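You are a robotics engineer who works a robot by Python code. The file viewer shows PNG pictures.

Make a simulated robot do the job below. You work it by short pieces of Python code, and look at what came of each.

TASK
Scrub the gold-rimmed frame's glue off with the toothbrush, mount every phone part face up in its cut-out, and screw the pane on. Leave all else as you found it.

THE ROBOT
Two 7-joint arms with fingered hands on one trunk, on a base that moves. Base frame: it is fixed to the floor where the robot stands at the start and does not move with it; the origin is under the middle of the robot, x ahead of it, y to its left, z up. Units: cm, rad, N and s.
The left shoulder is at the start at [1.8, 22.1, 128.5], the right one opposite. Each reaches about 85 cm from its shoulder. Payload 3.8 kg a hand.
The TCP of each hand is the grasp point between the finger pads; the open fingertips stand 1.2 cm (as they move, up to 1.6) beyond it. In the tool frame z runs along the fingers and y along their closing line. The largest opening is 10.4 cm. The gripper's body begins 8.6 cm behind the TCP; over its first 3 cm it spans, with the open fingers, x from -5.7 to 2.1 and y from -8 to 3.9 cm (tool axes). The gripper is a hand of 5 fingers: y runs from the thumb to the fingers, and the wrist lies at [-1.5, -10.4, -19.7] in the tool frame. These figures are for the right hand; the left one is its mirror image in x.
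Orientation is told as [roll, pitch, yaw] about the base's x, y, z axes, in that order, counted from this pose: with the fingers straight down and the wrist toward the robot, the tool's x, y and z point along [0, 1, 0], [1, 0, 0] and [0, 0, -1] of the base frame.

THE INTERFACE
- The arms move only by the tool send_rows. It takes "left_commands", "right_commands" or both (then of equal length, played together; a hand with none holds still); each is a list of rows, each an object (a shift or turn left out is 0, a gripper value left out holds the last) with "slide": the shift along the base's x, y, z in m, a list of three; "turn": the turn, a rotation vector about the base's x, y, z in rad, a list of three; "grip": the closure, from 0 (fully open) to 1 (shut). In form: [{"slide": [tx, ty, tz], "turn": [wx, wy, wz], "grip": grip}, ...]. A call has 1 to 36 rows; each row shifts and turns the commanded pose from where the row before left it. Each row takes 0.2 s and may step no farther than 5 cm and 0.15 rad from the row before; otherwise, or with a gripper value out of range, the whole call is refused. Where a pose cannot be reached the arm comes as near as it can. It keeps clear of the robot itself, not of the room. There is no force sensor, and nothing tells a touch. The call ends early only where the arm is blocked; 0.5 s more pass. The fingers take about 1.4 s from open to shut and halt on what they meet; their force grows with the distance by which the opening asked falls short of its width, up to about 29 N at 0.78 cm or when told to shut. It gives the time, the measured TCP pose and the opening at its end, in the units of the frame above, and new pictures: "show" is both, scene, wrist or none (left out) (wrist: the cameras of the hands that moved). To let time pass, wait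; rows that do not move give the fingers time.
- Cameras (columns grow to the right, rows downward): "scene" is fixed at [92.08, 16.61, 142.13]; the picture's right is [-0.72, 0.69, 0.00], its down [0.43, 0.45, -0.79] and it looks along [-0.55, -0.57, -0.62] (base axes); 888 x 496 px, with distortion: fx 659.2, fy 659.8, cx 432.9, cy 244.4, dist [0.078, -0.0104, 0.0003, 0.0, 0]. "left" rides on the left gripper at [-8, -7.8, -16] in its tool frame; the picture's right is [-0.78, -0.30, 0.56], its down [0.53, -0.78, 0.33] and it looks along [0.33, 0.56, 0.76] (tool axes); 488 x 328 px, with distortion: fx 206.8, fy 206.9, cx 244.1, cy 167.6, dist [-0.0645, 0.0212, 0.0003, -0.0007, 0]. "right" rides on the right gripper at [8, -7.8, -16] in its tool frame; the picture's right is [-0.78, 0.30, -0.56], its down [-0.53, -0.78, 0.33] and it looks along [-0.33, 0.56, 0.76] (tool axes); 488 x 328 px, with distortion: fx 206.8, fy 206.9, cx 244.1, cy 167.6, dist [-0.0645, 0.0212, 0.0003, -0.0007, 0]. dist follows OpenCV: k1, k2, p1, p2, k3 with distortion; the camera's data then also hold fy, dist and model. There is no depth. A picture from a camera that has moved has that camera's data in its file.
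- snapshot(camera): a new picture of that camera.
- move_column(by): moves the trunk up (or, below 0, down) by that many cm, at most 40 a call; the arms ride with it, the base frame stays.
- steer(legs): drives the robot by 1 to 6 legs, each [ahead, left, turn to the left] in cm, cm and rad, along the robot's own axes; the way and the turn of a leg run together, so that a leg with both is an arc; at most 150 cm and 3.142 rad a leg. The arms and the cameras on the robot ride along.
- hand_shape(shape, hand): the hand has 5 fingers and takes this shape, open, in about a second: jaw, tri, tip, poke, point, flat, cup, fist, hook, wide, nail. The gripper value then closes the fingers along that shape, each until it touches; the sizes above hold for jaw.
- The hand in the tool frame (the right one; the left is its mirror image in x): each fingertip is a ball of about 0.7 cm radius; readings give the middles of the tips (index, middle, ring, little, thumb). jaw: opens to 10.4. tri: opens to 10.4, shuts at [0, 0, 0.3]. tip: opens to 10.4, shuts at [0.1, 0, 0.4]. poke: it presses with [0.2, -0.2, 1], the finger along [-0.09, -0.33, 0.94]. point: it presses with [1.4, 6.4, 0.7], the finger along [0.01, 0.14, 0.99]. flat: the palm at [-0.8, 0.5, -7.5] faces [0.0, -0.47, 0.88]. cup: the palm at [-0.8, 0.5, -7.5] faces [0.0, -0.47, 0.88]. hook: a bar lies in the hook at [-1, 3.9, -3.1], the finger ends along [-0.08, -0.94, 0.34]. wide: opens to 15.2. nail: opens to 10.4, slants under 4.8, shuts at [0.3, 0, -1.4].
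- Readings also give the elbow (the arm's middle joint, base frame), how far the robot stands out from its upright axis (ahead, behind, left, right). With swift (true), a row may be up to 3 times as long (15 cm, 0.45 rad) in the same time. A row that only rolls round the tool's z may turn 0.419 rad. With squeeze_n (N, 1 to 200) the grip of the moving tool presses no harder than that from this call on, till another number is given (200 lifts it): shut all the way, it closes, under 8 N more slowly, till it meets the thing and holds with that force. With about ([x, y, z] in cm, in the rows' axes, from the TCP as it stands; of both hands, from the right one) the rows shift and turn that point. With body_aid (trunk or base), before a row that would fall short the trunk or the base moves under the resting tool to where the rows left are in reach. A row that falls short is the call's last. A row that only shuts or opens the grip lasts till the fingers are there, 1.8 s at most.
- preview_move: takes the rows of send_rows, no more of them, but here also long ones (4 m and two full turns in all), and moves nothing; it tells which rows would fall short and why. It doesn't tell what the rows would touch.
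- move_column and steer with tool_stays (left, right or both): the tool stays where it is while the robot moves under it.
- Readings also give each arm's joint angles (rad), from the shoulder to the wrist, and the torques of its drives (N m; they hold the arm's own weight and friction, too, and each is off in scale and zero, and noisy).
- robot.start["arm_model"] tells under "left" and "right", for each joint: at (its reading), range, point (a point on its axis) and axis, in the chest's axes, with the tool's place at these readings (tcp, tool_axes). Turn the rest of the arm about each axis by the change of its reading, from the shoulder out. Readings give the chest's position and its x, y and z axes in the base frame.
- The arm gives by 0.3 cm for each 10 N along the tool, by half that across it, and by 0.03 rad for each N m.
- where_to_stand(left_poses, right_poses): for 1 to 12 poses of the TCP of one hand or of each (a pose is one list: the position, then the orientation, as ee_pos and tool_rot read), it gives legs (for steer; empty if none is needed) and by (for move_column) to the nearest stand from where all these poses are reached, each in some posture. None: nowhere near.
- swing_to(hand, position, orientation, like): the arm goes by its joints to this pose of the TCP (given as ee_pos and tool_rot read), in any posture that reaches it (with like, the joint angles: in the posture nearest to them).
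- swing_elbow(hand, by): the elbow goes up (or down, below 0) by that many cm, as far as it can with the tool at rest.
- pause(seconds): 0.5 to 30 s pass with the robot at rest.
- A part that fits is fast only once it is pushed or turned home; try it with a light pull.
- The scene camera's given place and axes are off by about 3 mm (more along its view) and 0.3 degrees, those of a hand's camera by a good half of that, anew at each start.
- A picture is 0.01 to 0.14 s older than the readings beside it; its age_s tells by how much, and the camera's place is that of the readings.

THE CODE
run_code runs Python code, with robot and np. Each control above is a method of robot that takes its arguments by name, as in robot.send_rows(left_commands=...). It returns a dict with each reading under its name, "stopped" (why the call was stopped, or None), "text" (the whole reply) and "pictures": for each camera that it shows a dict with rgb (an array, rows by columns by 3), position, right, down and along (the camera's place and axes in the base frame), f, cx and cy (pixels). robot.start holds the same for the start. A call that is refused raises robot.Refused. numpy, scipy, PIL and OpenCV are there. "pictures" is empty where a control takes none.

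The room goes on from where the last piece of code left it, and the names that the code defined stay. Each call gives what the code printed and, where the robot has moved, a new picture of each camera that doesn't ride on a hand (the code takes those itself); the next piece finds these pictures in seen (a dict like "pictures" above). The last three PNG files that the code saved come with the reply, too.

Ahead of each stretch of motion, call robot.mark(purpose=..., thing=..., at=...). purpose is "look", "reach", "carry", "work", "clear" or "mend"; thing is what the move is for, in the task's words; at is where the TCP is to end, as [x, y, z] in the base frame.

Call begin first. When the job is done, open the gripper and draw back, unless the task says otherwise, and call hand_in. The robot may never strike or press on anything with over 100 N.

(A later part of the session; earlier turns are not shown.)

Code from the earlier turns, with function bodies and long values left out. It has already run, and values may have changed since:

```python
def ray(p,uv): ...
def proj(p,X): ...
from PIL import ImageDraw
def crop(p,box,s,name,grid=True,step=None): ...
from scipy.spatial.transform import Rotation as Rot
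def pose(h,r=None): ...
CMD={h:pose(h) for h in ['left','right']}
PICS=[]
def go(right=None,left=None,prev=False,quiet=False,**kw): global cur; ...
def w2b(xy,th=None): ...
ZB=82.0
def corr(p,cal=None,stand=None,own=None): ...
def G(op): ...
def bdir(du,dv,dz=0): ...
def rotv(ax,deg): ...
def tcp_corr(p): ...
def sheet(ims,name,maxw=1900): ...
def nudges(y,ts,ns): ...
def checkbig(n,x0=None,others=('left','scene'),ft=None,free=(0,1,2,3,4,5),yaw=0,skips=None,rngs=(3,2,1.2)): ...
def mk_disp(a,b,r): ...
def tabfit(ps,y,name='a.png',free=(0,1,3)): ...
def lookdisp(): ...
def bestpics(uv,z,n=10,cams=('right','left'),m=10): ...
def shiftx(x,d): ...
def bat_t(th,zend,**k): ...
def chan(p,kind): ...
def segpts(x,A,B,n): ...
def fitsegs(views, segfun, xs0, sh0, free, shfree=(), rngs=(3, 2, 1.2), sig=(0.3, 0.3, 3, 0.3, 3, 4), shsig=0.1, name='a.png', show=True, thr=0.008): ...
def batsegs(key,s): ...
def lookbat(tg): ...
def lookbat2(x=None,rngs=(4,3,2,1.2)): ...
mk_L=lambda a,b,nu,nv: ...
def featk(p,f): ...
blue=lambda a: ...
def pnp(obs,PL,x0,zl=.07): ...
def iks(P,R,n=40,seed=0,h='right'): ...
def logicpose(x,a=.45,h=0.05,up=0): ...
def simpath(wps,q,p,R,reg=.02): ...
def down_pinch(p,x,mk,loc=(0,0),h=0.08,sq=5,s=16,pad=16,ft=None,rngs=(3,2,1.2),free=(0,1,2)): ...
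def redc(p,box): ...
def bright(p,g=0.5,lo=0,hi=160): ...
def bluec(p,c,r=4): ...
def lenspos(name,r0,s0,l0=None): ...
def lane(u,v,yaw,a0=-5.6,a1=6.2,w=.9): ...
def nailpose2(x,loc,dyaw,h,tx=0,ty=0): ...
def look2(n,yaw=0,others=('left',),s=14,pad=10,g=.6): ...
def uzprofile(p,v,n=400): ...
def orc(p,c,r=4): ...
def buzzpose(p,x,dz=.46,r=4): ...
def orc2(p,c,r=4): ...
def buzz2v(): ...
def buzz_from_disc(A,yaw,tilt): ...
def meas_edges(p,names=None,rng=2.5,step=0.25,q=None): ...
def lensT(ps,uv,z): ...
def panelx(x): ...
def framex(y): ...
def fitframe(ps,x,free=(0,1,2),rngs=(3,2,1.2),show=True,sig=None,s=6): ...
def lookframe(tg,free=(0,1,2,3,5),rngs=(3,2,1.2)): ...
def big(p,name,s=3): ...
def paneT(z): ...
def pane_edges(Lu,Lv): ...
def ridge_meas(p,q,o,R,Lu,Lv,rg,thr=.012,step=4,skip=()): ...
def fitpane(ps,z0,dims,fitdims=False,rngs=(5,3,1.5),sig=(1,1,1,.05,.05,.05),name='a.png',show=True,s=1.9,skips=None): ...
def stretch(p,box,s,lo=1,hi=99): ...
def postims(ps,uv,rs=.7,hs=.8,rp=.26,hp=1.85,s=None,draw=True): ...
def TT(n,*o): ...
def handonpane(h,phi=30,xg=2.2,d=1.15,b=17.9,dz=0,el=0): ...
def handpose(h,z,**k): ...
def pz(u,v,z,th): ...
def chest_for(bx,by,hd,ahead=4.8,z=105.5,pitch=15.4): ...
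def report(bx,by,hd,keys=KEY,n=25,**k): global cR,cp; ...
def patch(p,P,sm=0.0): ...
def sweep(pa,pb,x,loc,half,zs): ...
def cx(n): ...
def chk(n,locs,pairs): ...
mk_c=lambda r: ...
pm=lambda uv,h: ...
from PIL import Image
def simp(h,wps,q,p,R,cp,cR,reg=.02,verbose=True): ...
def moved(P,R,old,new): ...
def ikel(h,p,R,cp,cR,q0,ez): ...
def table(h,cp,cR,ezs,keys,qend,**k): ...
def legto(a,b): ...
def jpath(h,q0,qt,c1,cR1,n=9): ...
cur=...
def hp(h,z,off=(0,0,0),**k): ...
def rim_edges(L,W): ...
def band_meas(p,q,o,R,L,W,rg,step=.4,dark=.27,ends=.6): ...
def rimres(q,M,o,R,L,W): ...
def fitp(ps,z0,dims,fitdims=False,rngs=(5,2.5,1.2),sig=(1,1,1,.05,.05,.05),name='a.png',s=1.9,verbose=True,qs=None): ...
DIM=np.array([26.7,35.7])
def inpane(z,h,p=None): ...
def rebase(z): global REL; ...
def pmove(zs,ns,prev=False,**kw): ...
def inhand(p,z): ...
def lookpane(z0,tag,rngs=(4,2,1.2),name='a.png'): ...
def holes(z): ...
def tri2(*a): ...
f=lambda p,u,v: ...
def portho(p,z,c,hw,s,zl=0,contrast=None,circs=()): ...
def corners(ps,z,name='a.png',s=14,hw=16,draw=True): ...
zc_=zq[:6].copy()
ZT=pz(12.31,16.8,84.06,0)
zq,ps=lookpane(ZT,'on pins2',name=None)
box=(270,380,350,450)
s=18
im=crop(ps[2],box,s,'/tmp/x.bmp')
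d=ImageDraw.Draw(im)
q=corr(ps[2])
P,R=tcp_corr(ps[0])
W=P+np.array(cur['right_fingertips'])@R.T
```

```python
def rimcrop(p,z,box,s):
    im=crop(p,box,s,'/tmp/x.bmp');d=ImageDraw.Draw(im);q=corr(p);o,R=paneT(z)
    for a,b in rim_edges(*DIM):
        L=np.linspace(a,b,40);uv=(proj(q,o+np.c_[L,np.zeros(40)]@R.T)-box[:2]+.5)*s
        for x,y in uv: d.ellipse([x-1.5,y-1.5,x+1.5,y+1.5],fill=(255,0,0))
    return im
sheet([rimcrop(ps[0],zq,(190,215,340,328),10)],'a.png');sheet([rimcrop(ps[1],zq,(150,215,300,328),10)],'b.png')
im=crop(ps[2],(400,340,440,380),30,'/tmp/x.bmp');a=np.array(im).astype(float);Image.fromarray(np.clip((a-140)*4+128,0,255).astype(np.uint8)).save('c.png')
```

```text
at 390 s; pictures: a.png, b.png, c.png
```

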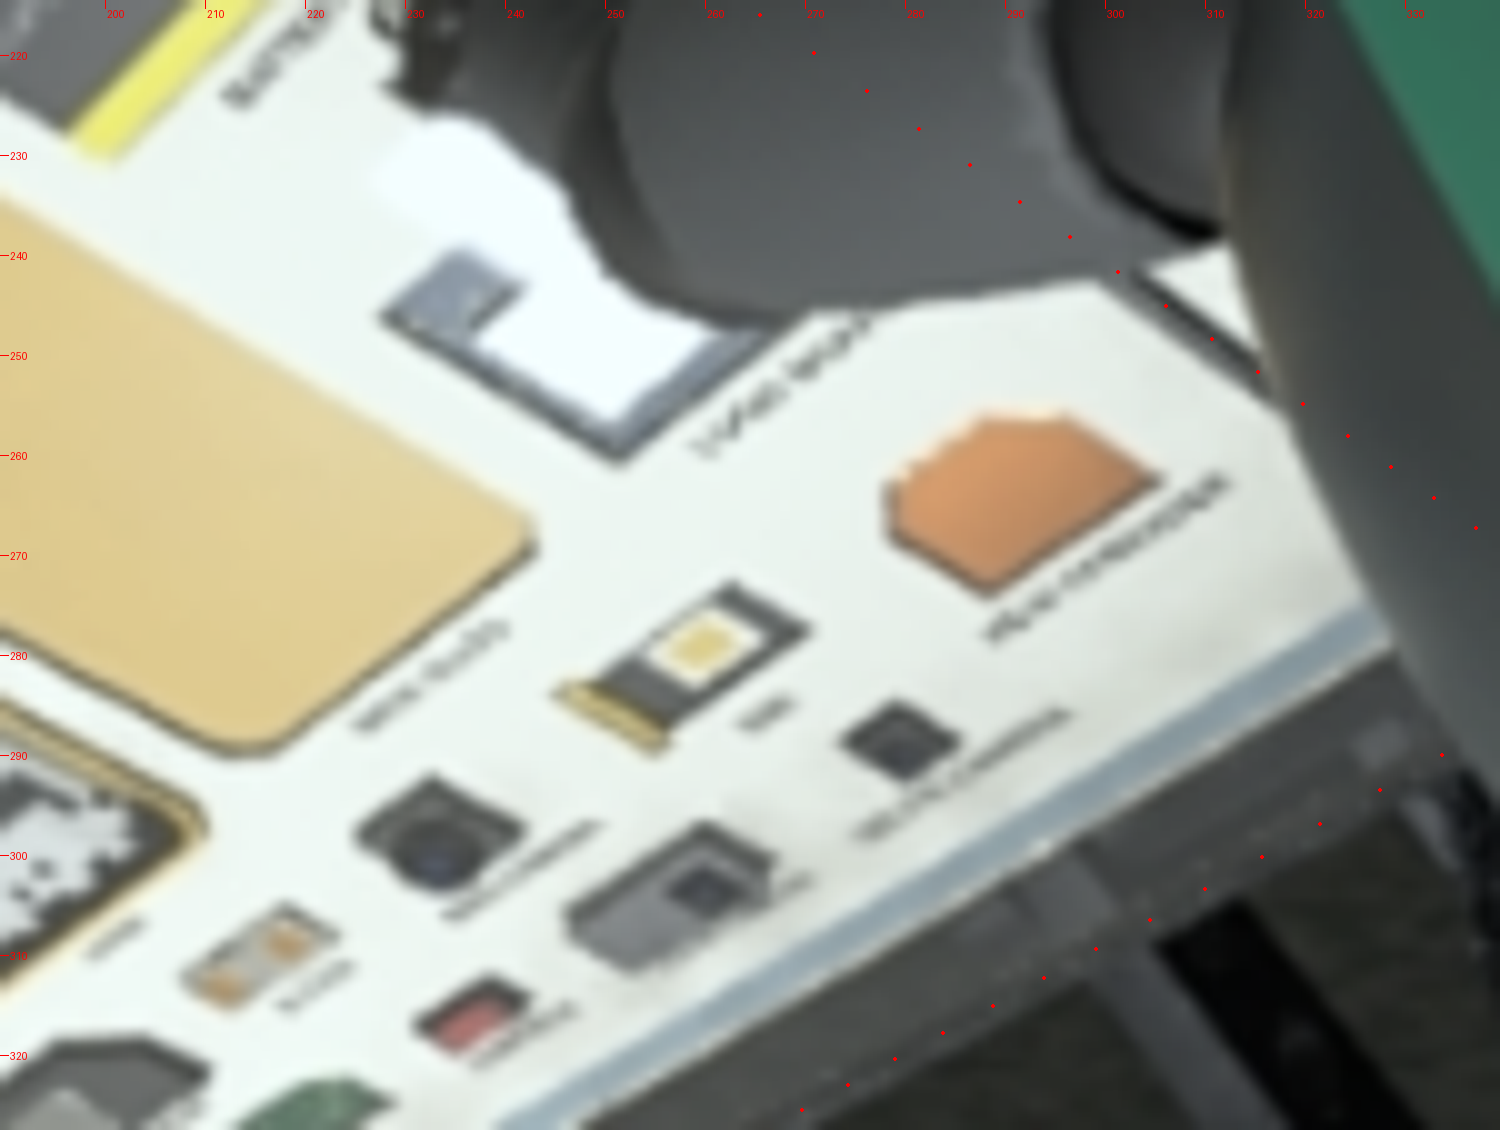

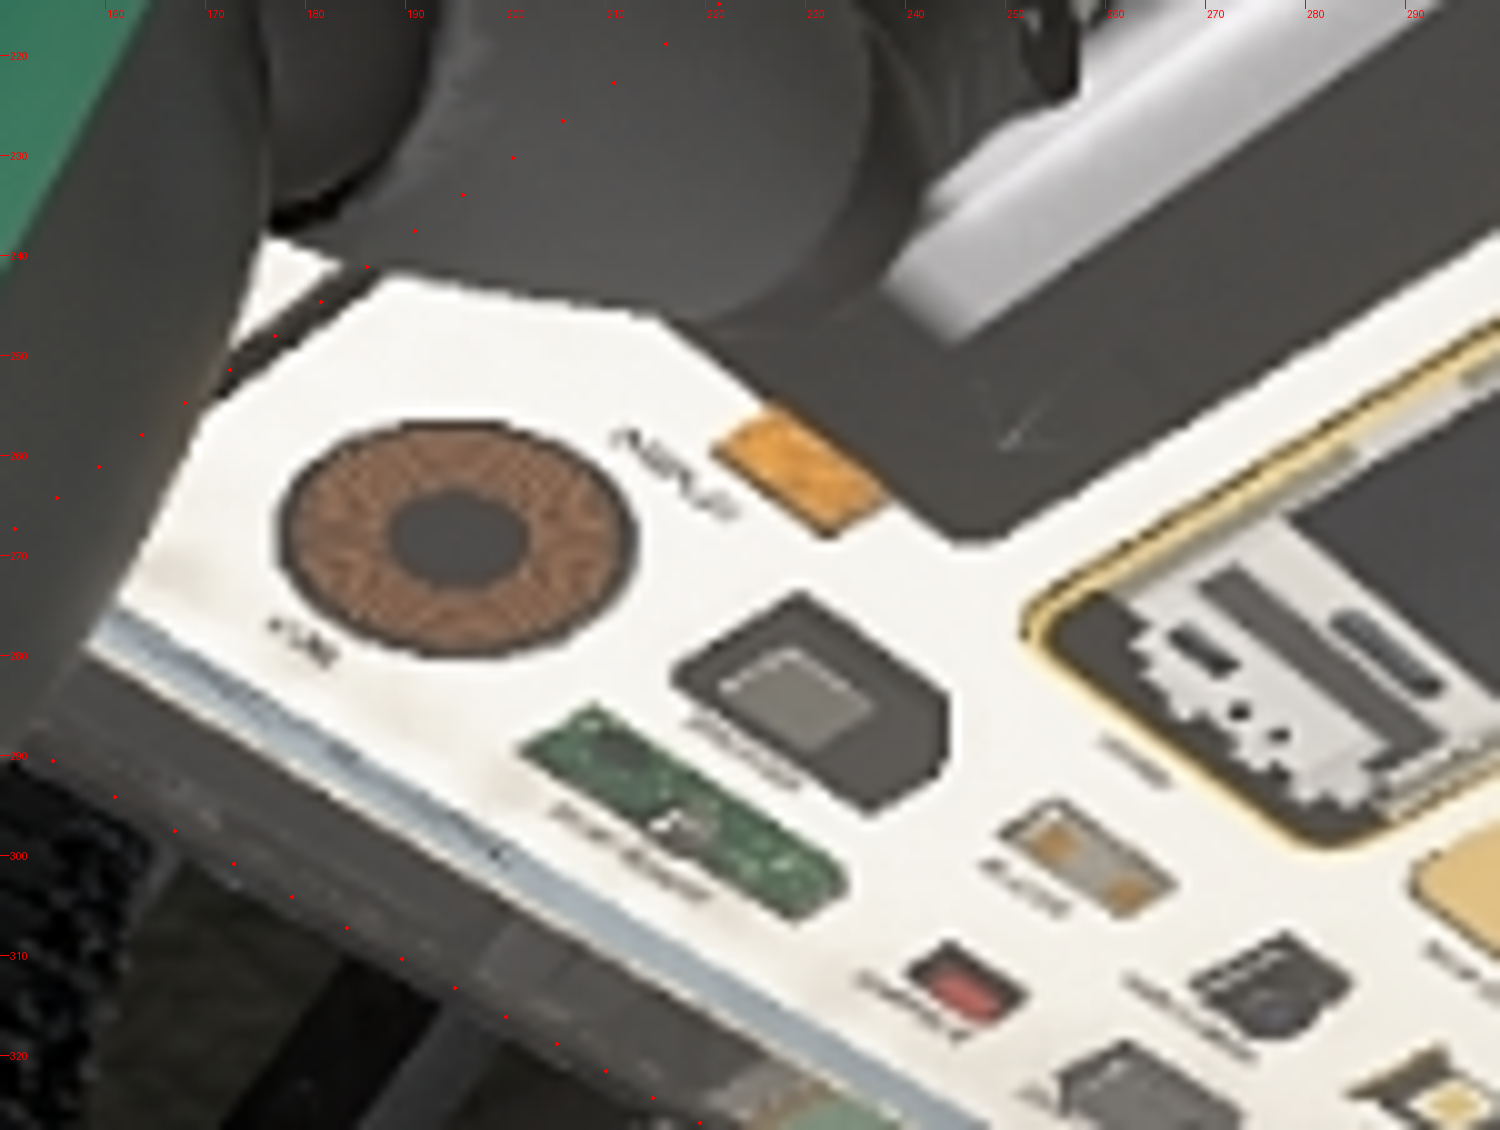

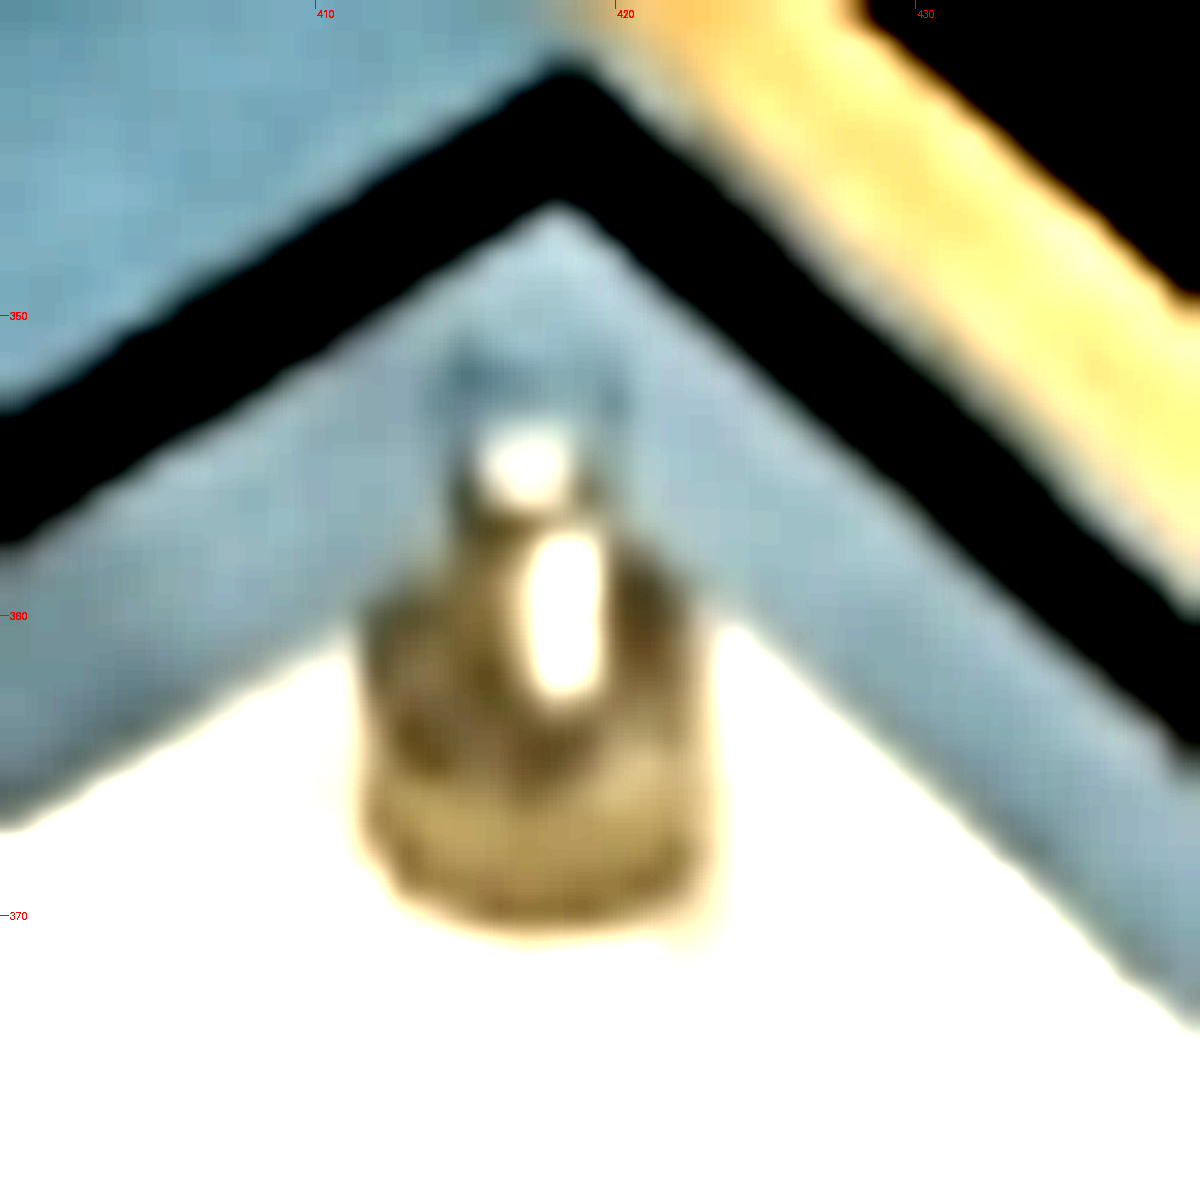

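```python
for h in CMD: print(h,'rot err deg',np.round(np.degrees(Rot.from_matrix(pose(h)[1]@CMD[h][1].T).as_rotvec()),2),np.round(pose(h)[0]-CMD[h][0],2))
p=ps[0];q=corr(p);P,R=tcp_corr(p)
def onx(p,uv,x):
    q=corr(p);P,R=tcp_corr(p);d=R.T@ray(q,uv)[0];o=R.T@(q['position']-P);L=o+d*(x-o[0])/d[0];X=P+R@L
    return np.round(L,2),np.round(w2b(X),2),round(X[2],2)
for n,uv,x in (('idx PIP',(261,167),1.1),('idx DIP',(243,184),.85),('idx tip',(234,196),.62),('mid PIP',(279,174),-.9),('mid DIP',(259,191),-.95),('mid tip',(247,203),-.95)):
    print(n,onx(p,uv,x))
print(proj(q,P+np.array(cur['right_fingertips'])@R.T))
crop(p,(220,140,310,220),16,'a.png')
```

```text
left rot err deg [ 0.36 -0.29 -0.  ] [-0.11  0.12  0.32]
right rot err deg [-0.58  0.03  0.11] [ 0.03 -0.14  0.51]
idx PIP (array([ 1.1 ,  2.24, -3.96]), array([15.77, -4.74]), np.float64(84.73))
idx DIP (array([ 0.85,  1.59, -1.3 ]), array([15.62, -2.11]), np.float64(83.93))
idx tip (array([0.62, 0.83, 0.15]), array([15.4 , -0.48]), np.float64(83.83))
mid PIP (array([-0.9 ,  2.9 , -3.82]), array([13.85, -4.94]), np.float64(83.88))
mid DIP (array([-0.95,  1.89, -1.32]), array([13.86, -2.27]), np.float64(83.48))
mid tip (array([-0.95,  0.95,  0.19]), array([13.86, -0.5 ]), np.float64(83.54))
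[[233.262 195.206]
 [245.637 205.502]
 [260.927 212.637]
 [280.575 218.157]
 [233.04  210.813]]
at 390 s; pictures: a.png
```

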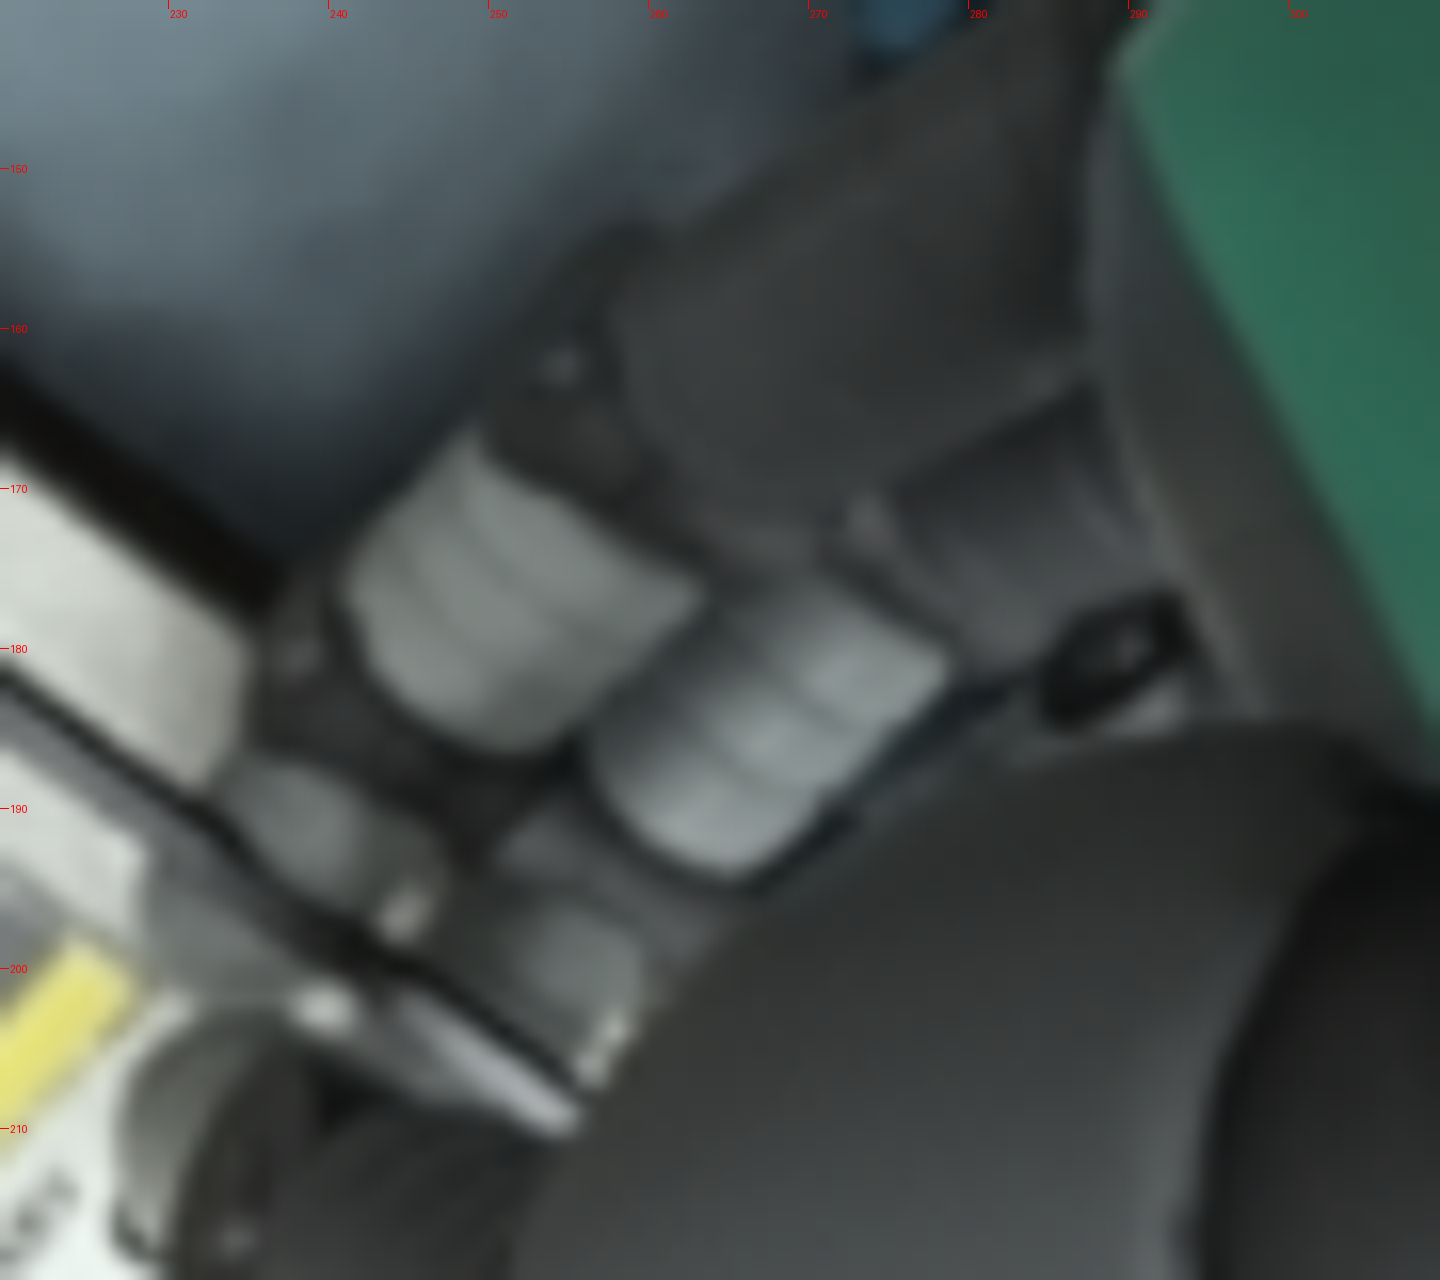

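```python
Rb=rotv(bdir(0,1,0),4.0)
w={}
for h in CMD:
    P,R=CMD[h];w[h]=[dict(p=P+bdir(0,0,.3),R=Rb@R,n=3,g0=G(.45),g=G(.9)),dict(n=1)]
go(right=w['right'],left=w['left'])
zq,ps=lookpane(zq,'loose',rngs=(6,3,1.5),name=None)
for p in ps[:2]:
    h=p['cam'];P,R=tcp_corr(p);W=P+np.array(cur[h+'_fingertips'])@R.T
    print(h,np.round(np.c_[w2b(W),W[:,2]],2).tolist(),cur[h+'_fingertips'],cur[h+'_joint torques'])
corners(ps,zq,s=18,hw=17)
```

```text
right t 390.9 pos [ 71.08 -24.35  84.61] err [0.14 0.09 0.24] rpy [  5.4  59.8 -89.8] open 0.91 elbow [40.72, -54.5, 104.81] q [1.953, 1.161, -1.702, 1.913, 1.871, -1.222, 2.264] chest [25.82, -5.49, 104.88]
left t 390.9 pos [73.34  9.53 84.53] err [-0.26  0.1   0.16] rpy [-4.6 59.4 81.4] open 0.99 elbow [46.28, 41.31, 103.37] q [1.789, 1.203, -1.511, 1.883, 1.84, -1.311, 2.196] chest [25.82, -5.49, 104.88]
loc right 394 res 0.12 [0.071 0.144 0.065] [0.046 0.074 0.204]
loc left 434 res 0.09 [-0.073  0.016  0.078] [0.129 0.067 0.102]
loc scene 176 res 0.07 [-0.018 -0.006  0.004] [-0.008  0.005 -0.012]
pane [12.324 16.822 84.442] deg [-0.31  2.3   0.07] [26.7 35.7]
   right loose [(80, 0.07), (21, 0.45), (10, -0.19), (0, None)] mad 0.11
   left loose [(83, -0.03), (9, 0.08), (27, -0.12), (2, 0.06)] mad 0.08
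   scene loose [(1, -0.47), (45, -0.02), (0, None), (60, -0.06)] mad 0.08
   FR hole-post [0.04 0.01] underside z 84.88
   BR hole-post [0.02 0.03] underside z 83.89
   FL hole-post [-0.    0.01] underside z 84.69
   BL hole-post [-0.02  0.03] underside z 83.71
right [[15.42, -0.38, 83.48], [13.82, -0.31, 83.66], [12.09, -0.55, 83.66], [10.55, -1.65, 84.29], [14.81, 0.4, 85.24]] [[0.61, 1.14, 0.35], [-0.98, 0.9, 0.28], [-2.71, 0.95, 0.02], [-4.21, 0.9, -1.28], [0.08, -0.79, 0.13]] [8.48, -1.25, 6.17, 0.35, 0.33, -0.03, 0.04]
left [[15.13, 34.02, 83.54], [13.57, 34.03, 83.55], [11.97, 34.29, 83.65], [10.44, 35.47, 84.15], [14.67, 33.24, 85.07]] [[-0.46, 1.06, 0.27], [1.1, 1.0, 0.23], [2.7, 0.98, -0.06], [4.21, 1.09, -1.35], [-0.07, -0.67, 0.15]] [9.8, -1.31, 7.06, 1.35, 0.49, 0.43, -0.04]
at 391 s; pictures: scene, a.png
```

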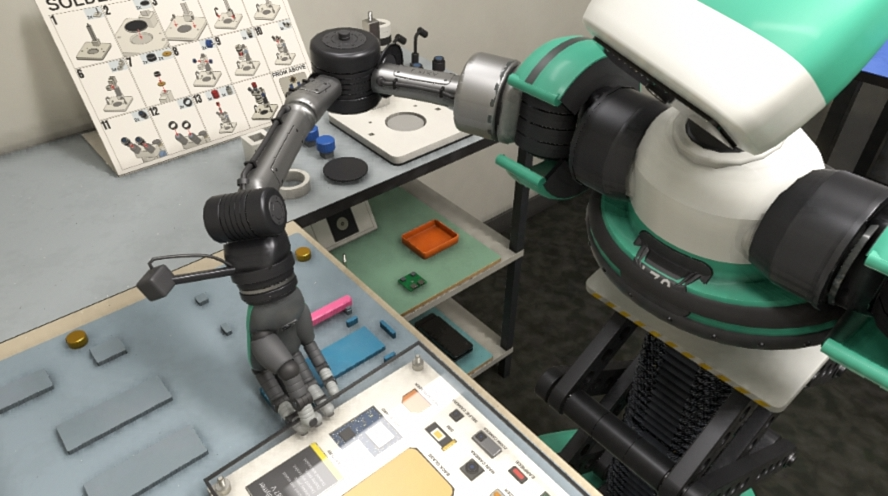

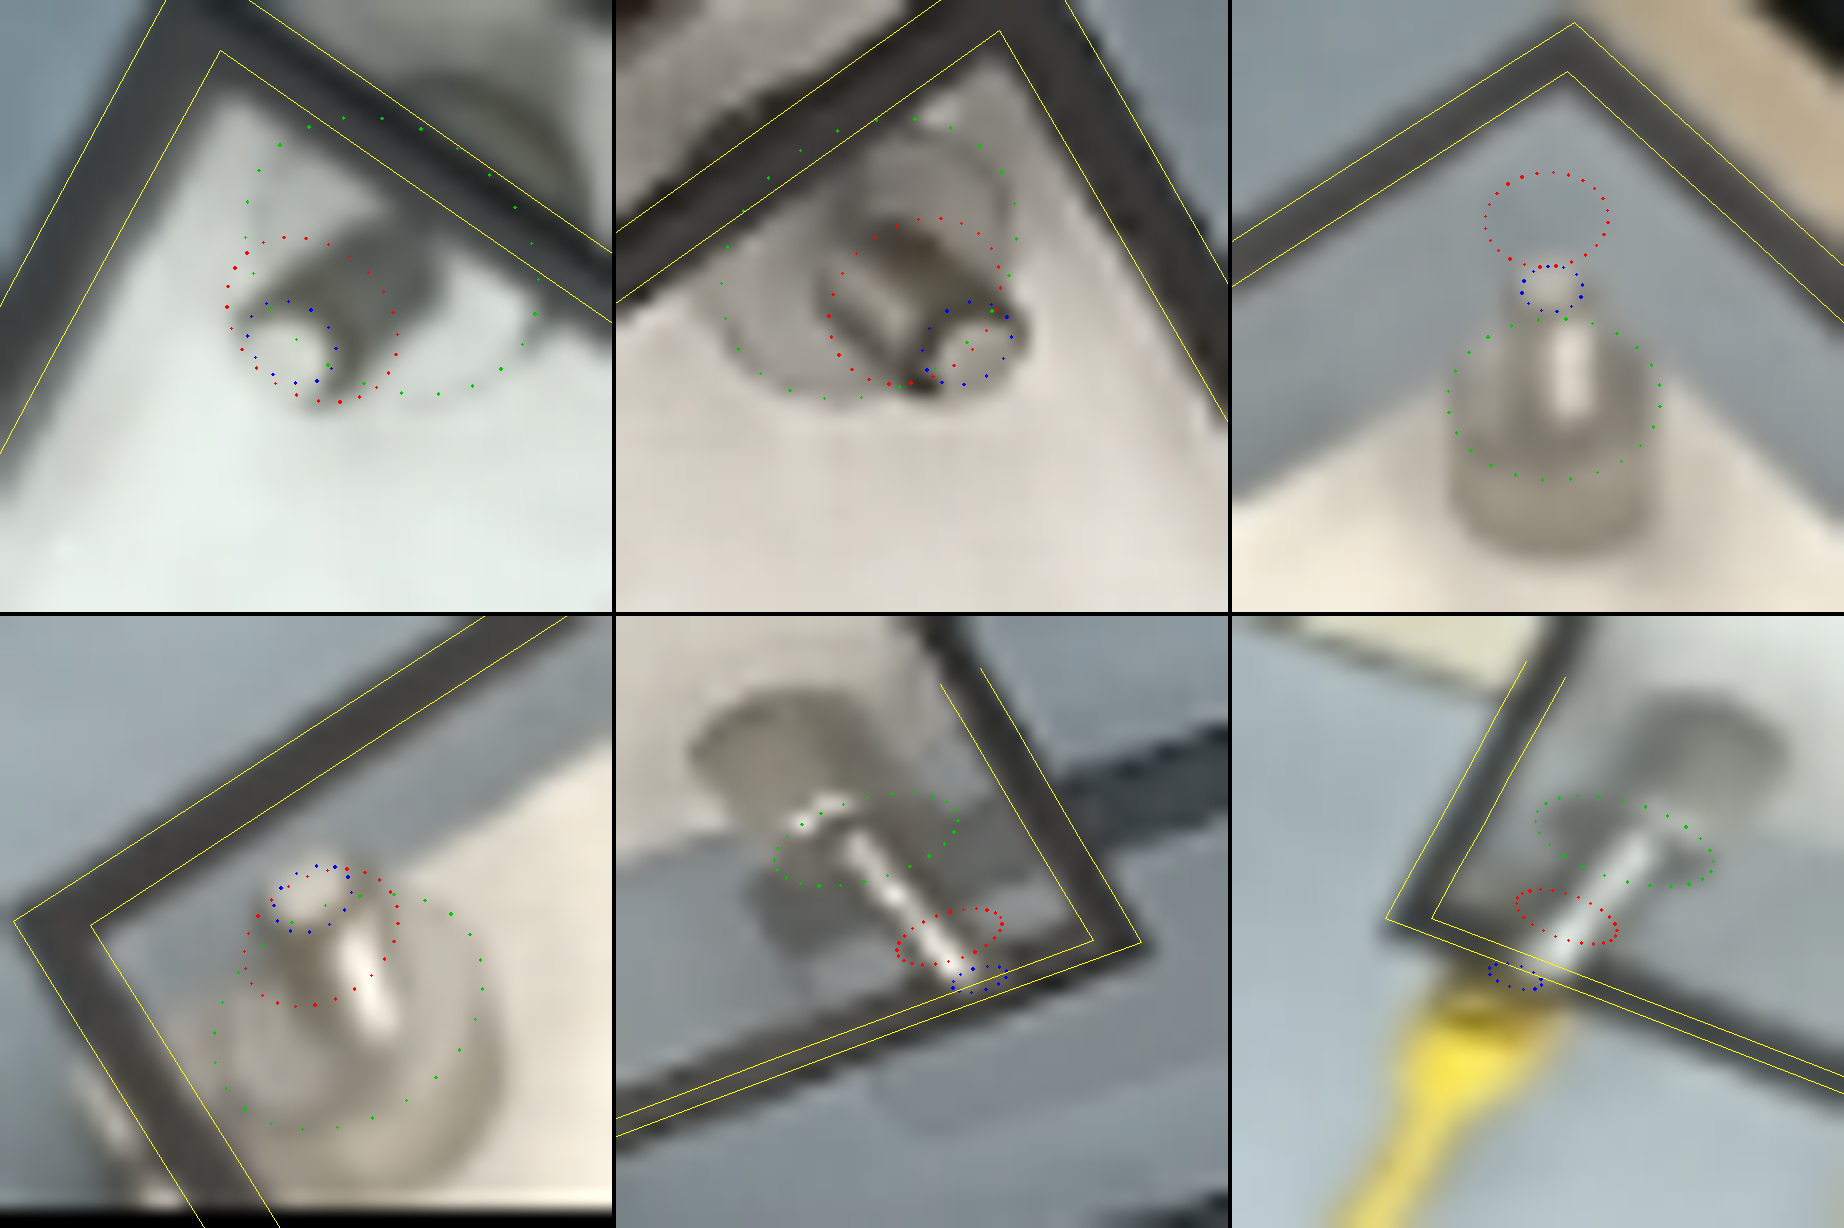

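```python
Rb=rotv(bdir(0,1,0),-3.0)
w={}
P,R=CMD['left'];w['left']=[dict(p=P+bdir(.05,0,0),R=Rb@R,n=2,g=1.0),dict(n=1)]
P,R=CMD['right'];w['right']=[dict(p=P,R=Rb@R,n=2),dict(n=1),dict(p=P+bdir(0,-1.5,0),n=6),dict(p=P+bdir(0,-3.0,.3),n=3,g0=G(.9),g=G(1.8))]
robot.mark(purpose='clear',thing='pane',at=list(np.round(P+bdir(0,-3,.3),1)))
go(right=w['right'],left=w['left'],squeeze_n=10)
zq,ps=lookpane(np.r_[12.31,16.8,83.9,np.radians(1.4),.005,0],'right out',rngs=(7,3,1.5),name=None)
corners(ps,zq,s=18,hw=17)
```

```text
right t 394.4 pos [ 70.96 -27.28  84.95] err [0.24 0.16 0.28] rpy [ 12.   59.8 -84.2] open 2.0 elbow [37.68, -55.39, 104.74] q [1.937, 1.251, -1.681, 1.932, 1.857, -1.206, 2.183] chest [25.81, -5.45, 104.88]
left t 394.4 pos [73.54  9.45 84.45] err [-0.11  0.03  0.08] rpy [-10.6  58.9  76.3] open 0.65 elbow [45.34, 41.7, 103.31] q [1.782, 1.227, -1.508, 1.92, 1.803, -1.265, 2.194] chest [25.81, -5.45, 104.88]
loc right 379 res 0.11 [-0.064  0.211  0.013] [0.053 0.098 0.259]
loc left 410 res 0.11 [-0.043  0.149  0.186] [0.074 0.042 0.055]
loc scene 249 res 0.09 [-0.102  0.026  0.084] [ 0.044 -0.049  0.041]
pane [12.311 16.849 83.837] deg [ 1.31 -0.24 -0.  ] [26.7 35.7]
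   right right out [(81, 0.07), (34, 0.25), (11, -0.33), (0, None)] mad 0.17
   left right out [(54, -0.06), (16, 0.17), (24, -0.22), (0, None)] mad 0.15
   scene right out [(1, -0.7), (5, -0.05), (0, None), (22, -0.13)] mad 0.13
   FR hole-post [0.   0.06] underside z 83.25
   BR hole-post [0.   0.06] underside z 83.36
   FL hole-post [0.   0.05] underside z 84.02
   BL hole-post [0.   0.05] underside z 84.12
at 394 s; pictures: scene, a.png
```

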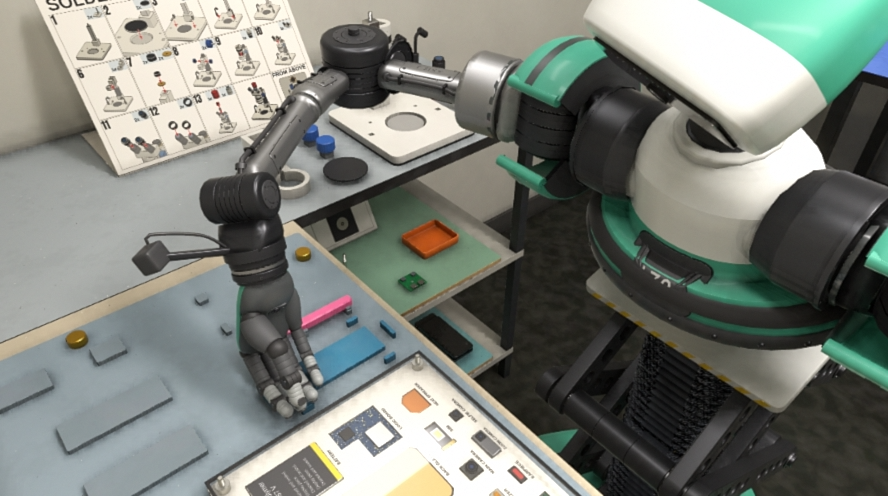

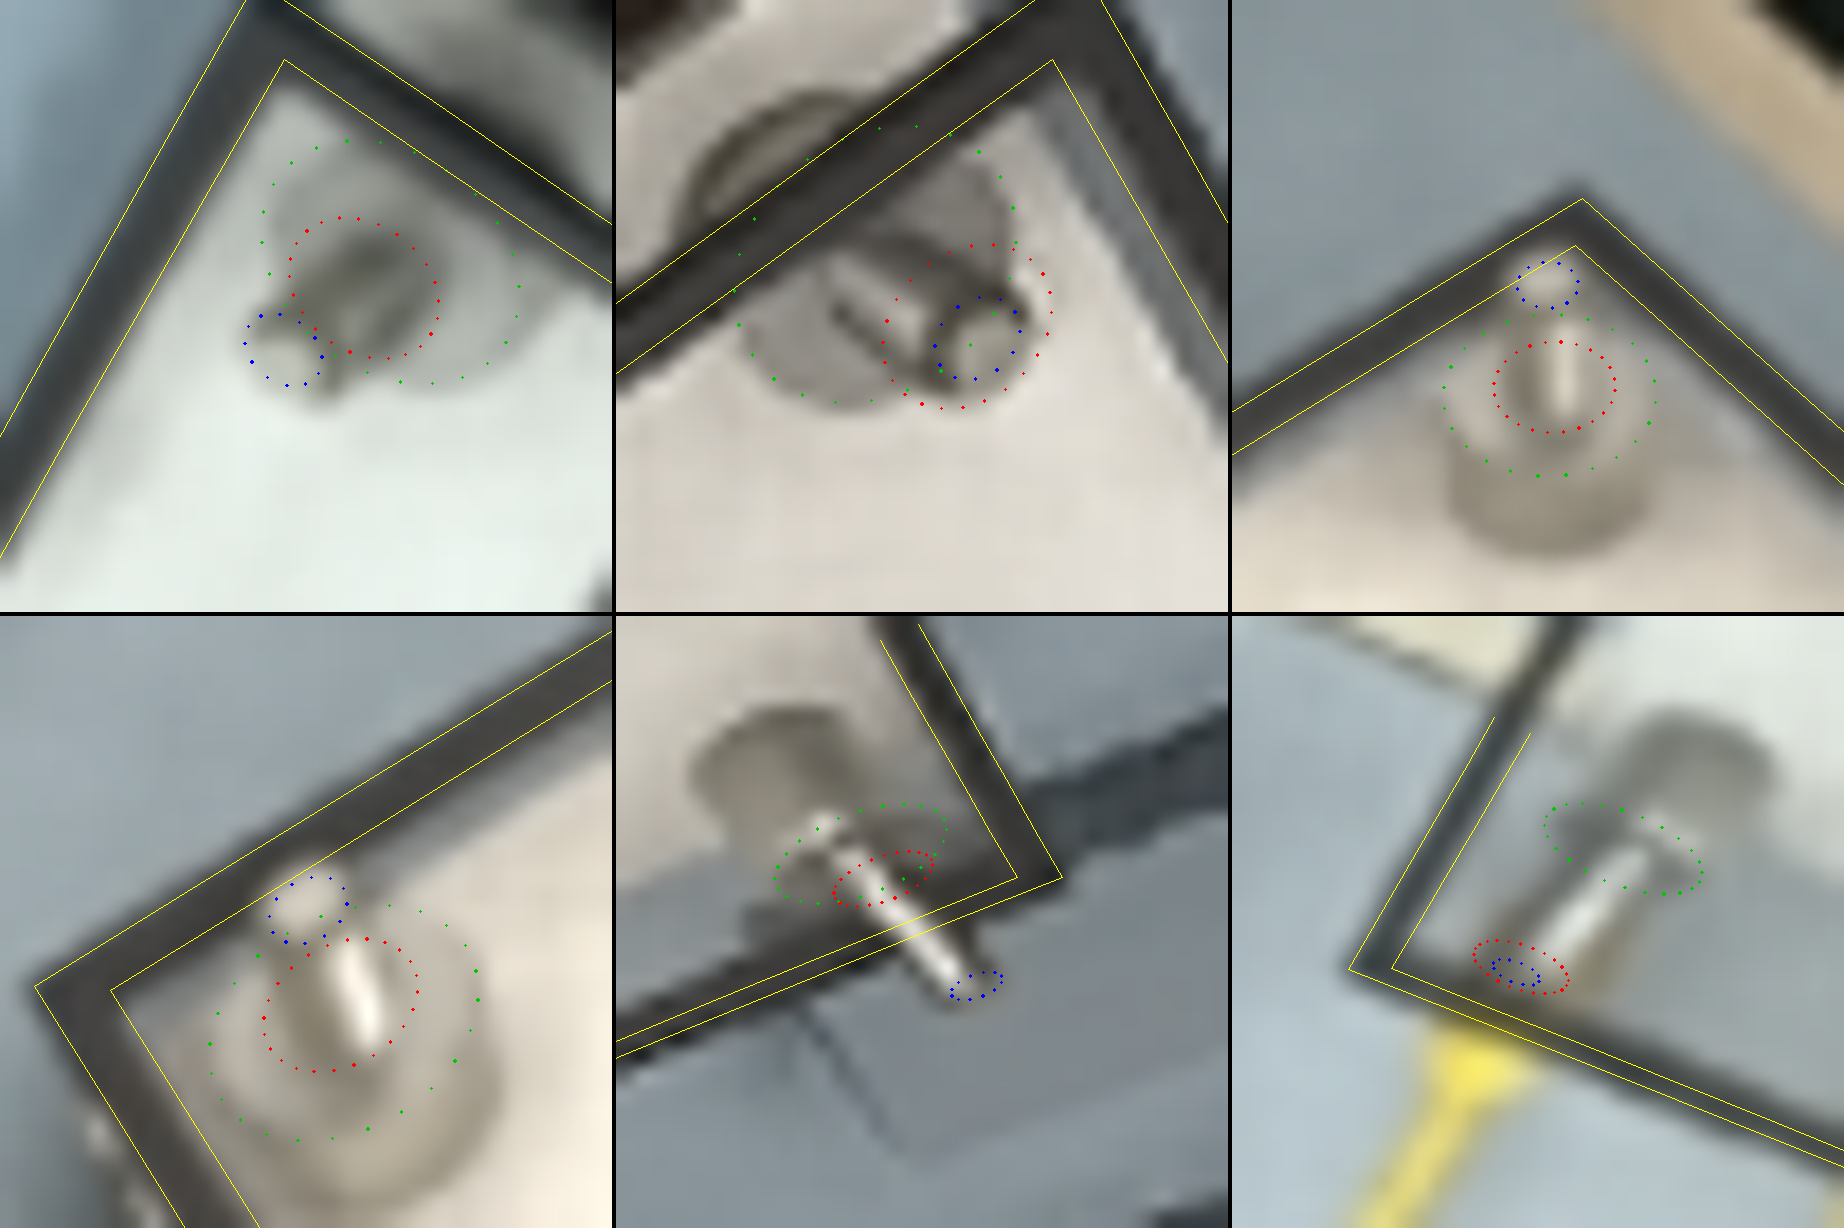

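```python
P,R=CMD['left']
robot.mark(purpose='clear',thing='pane',at=list(np.round(P+bdir(0,3,.3),1)))
go(left=[dict(n=2,g0=G(.45),g=G(.9)),dict(p=P+bdir(0,1.5,0),n=6),dict(p=P+bdir(0,3.0,.3),n=3,g0=G(.9),g=G(1.8))])
zq,ps=lookpane(np.r_[12.31,16.8,83.45,0,0,0],'pane down',rngs=(4,2,1.2),name=None)
corners(ps,zq,s=18,hw=17)
PD=ps
```

```text
left t 397.2 pos [73.8  12.3  84.67] err [-0.06 -0.12  0.  ] rpy [-10.5  59.1  76.4] open 1.71 elbow [44.28, 42.5, 103.17] q [1.772, 1.279, -1.491, 1.89, 1.831, -1.293, 2.112] chest [25.8, -5.49, 104.88]
loc right 366 res 0.09 [0.103 0.307 0.089] [-0.014  0.029  0.205]
loc left 386 res 0.10 [-0.088  0.085  0.05 ] [-0.036 -0.011  0.058]
loc scene 236 res 0.10 [-0.326  0.207 -0.096] [-0.163 -0.157  0.142]
pane [12.345 16.782 83.421] deg [ 0.02 -0.41 -0.06] [26.7 35.7]
   right pane down [(83, 0.07), (35, 0.26), (13, -0.11), (0, None)] mad 0.11
   left pane down [(84, -0.01), (8, 0.18), (35, -0.25), (3, 0.64)] mad 0.06
   scene pane down [(1, -0.24), (5, -0.51), (0, None), (56, -0.13)] mad 0.17
   FR hole-post [ 0.02 -0.  ] underside z 83.18
   BR hole-post [ 0.02 -0.03] underside z 83.35
   FL hole-post [ 0.05 -0.  ] underside z 83.19
   BL hole-post [ 0.05 -0.03] underside z 83.36
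at 397 s; pictures: scene, a.png
```

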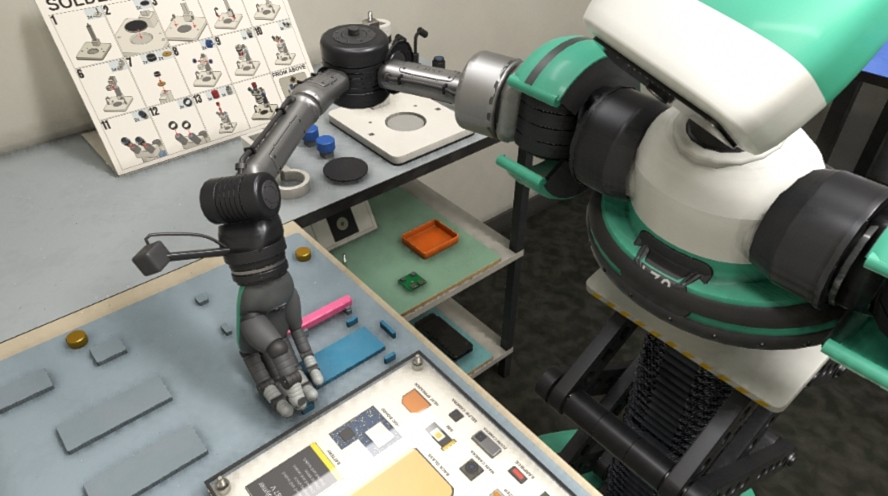

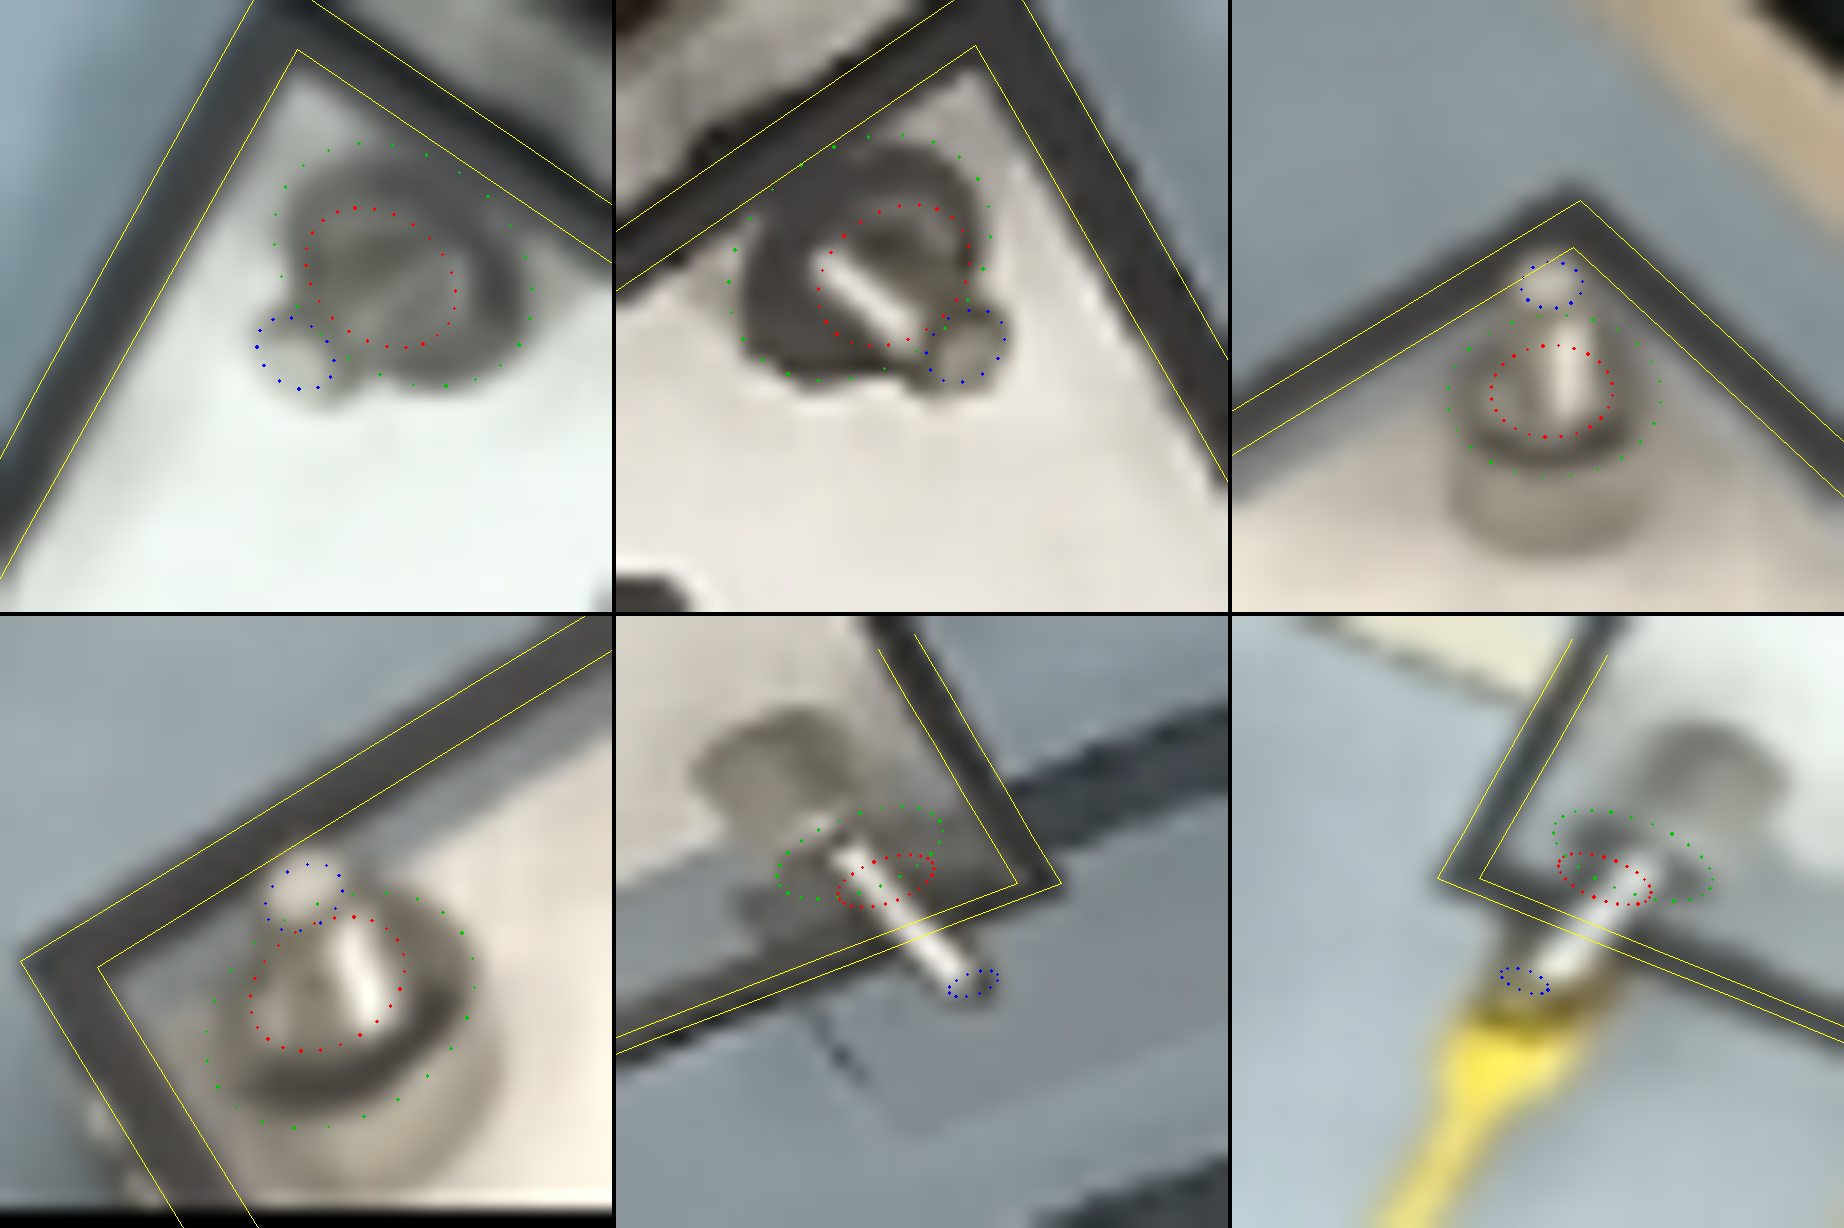

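```python
big(PD[0],'a.png',3);big(PD[1],'b.png',3)
```

```text
at 397 s; pictures: a.png, b.png
```

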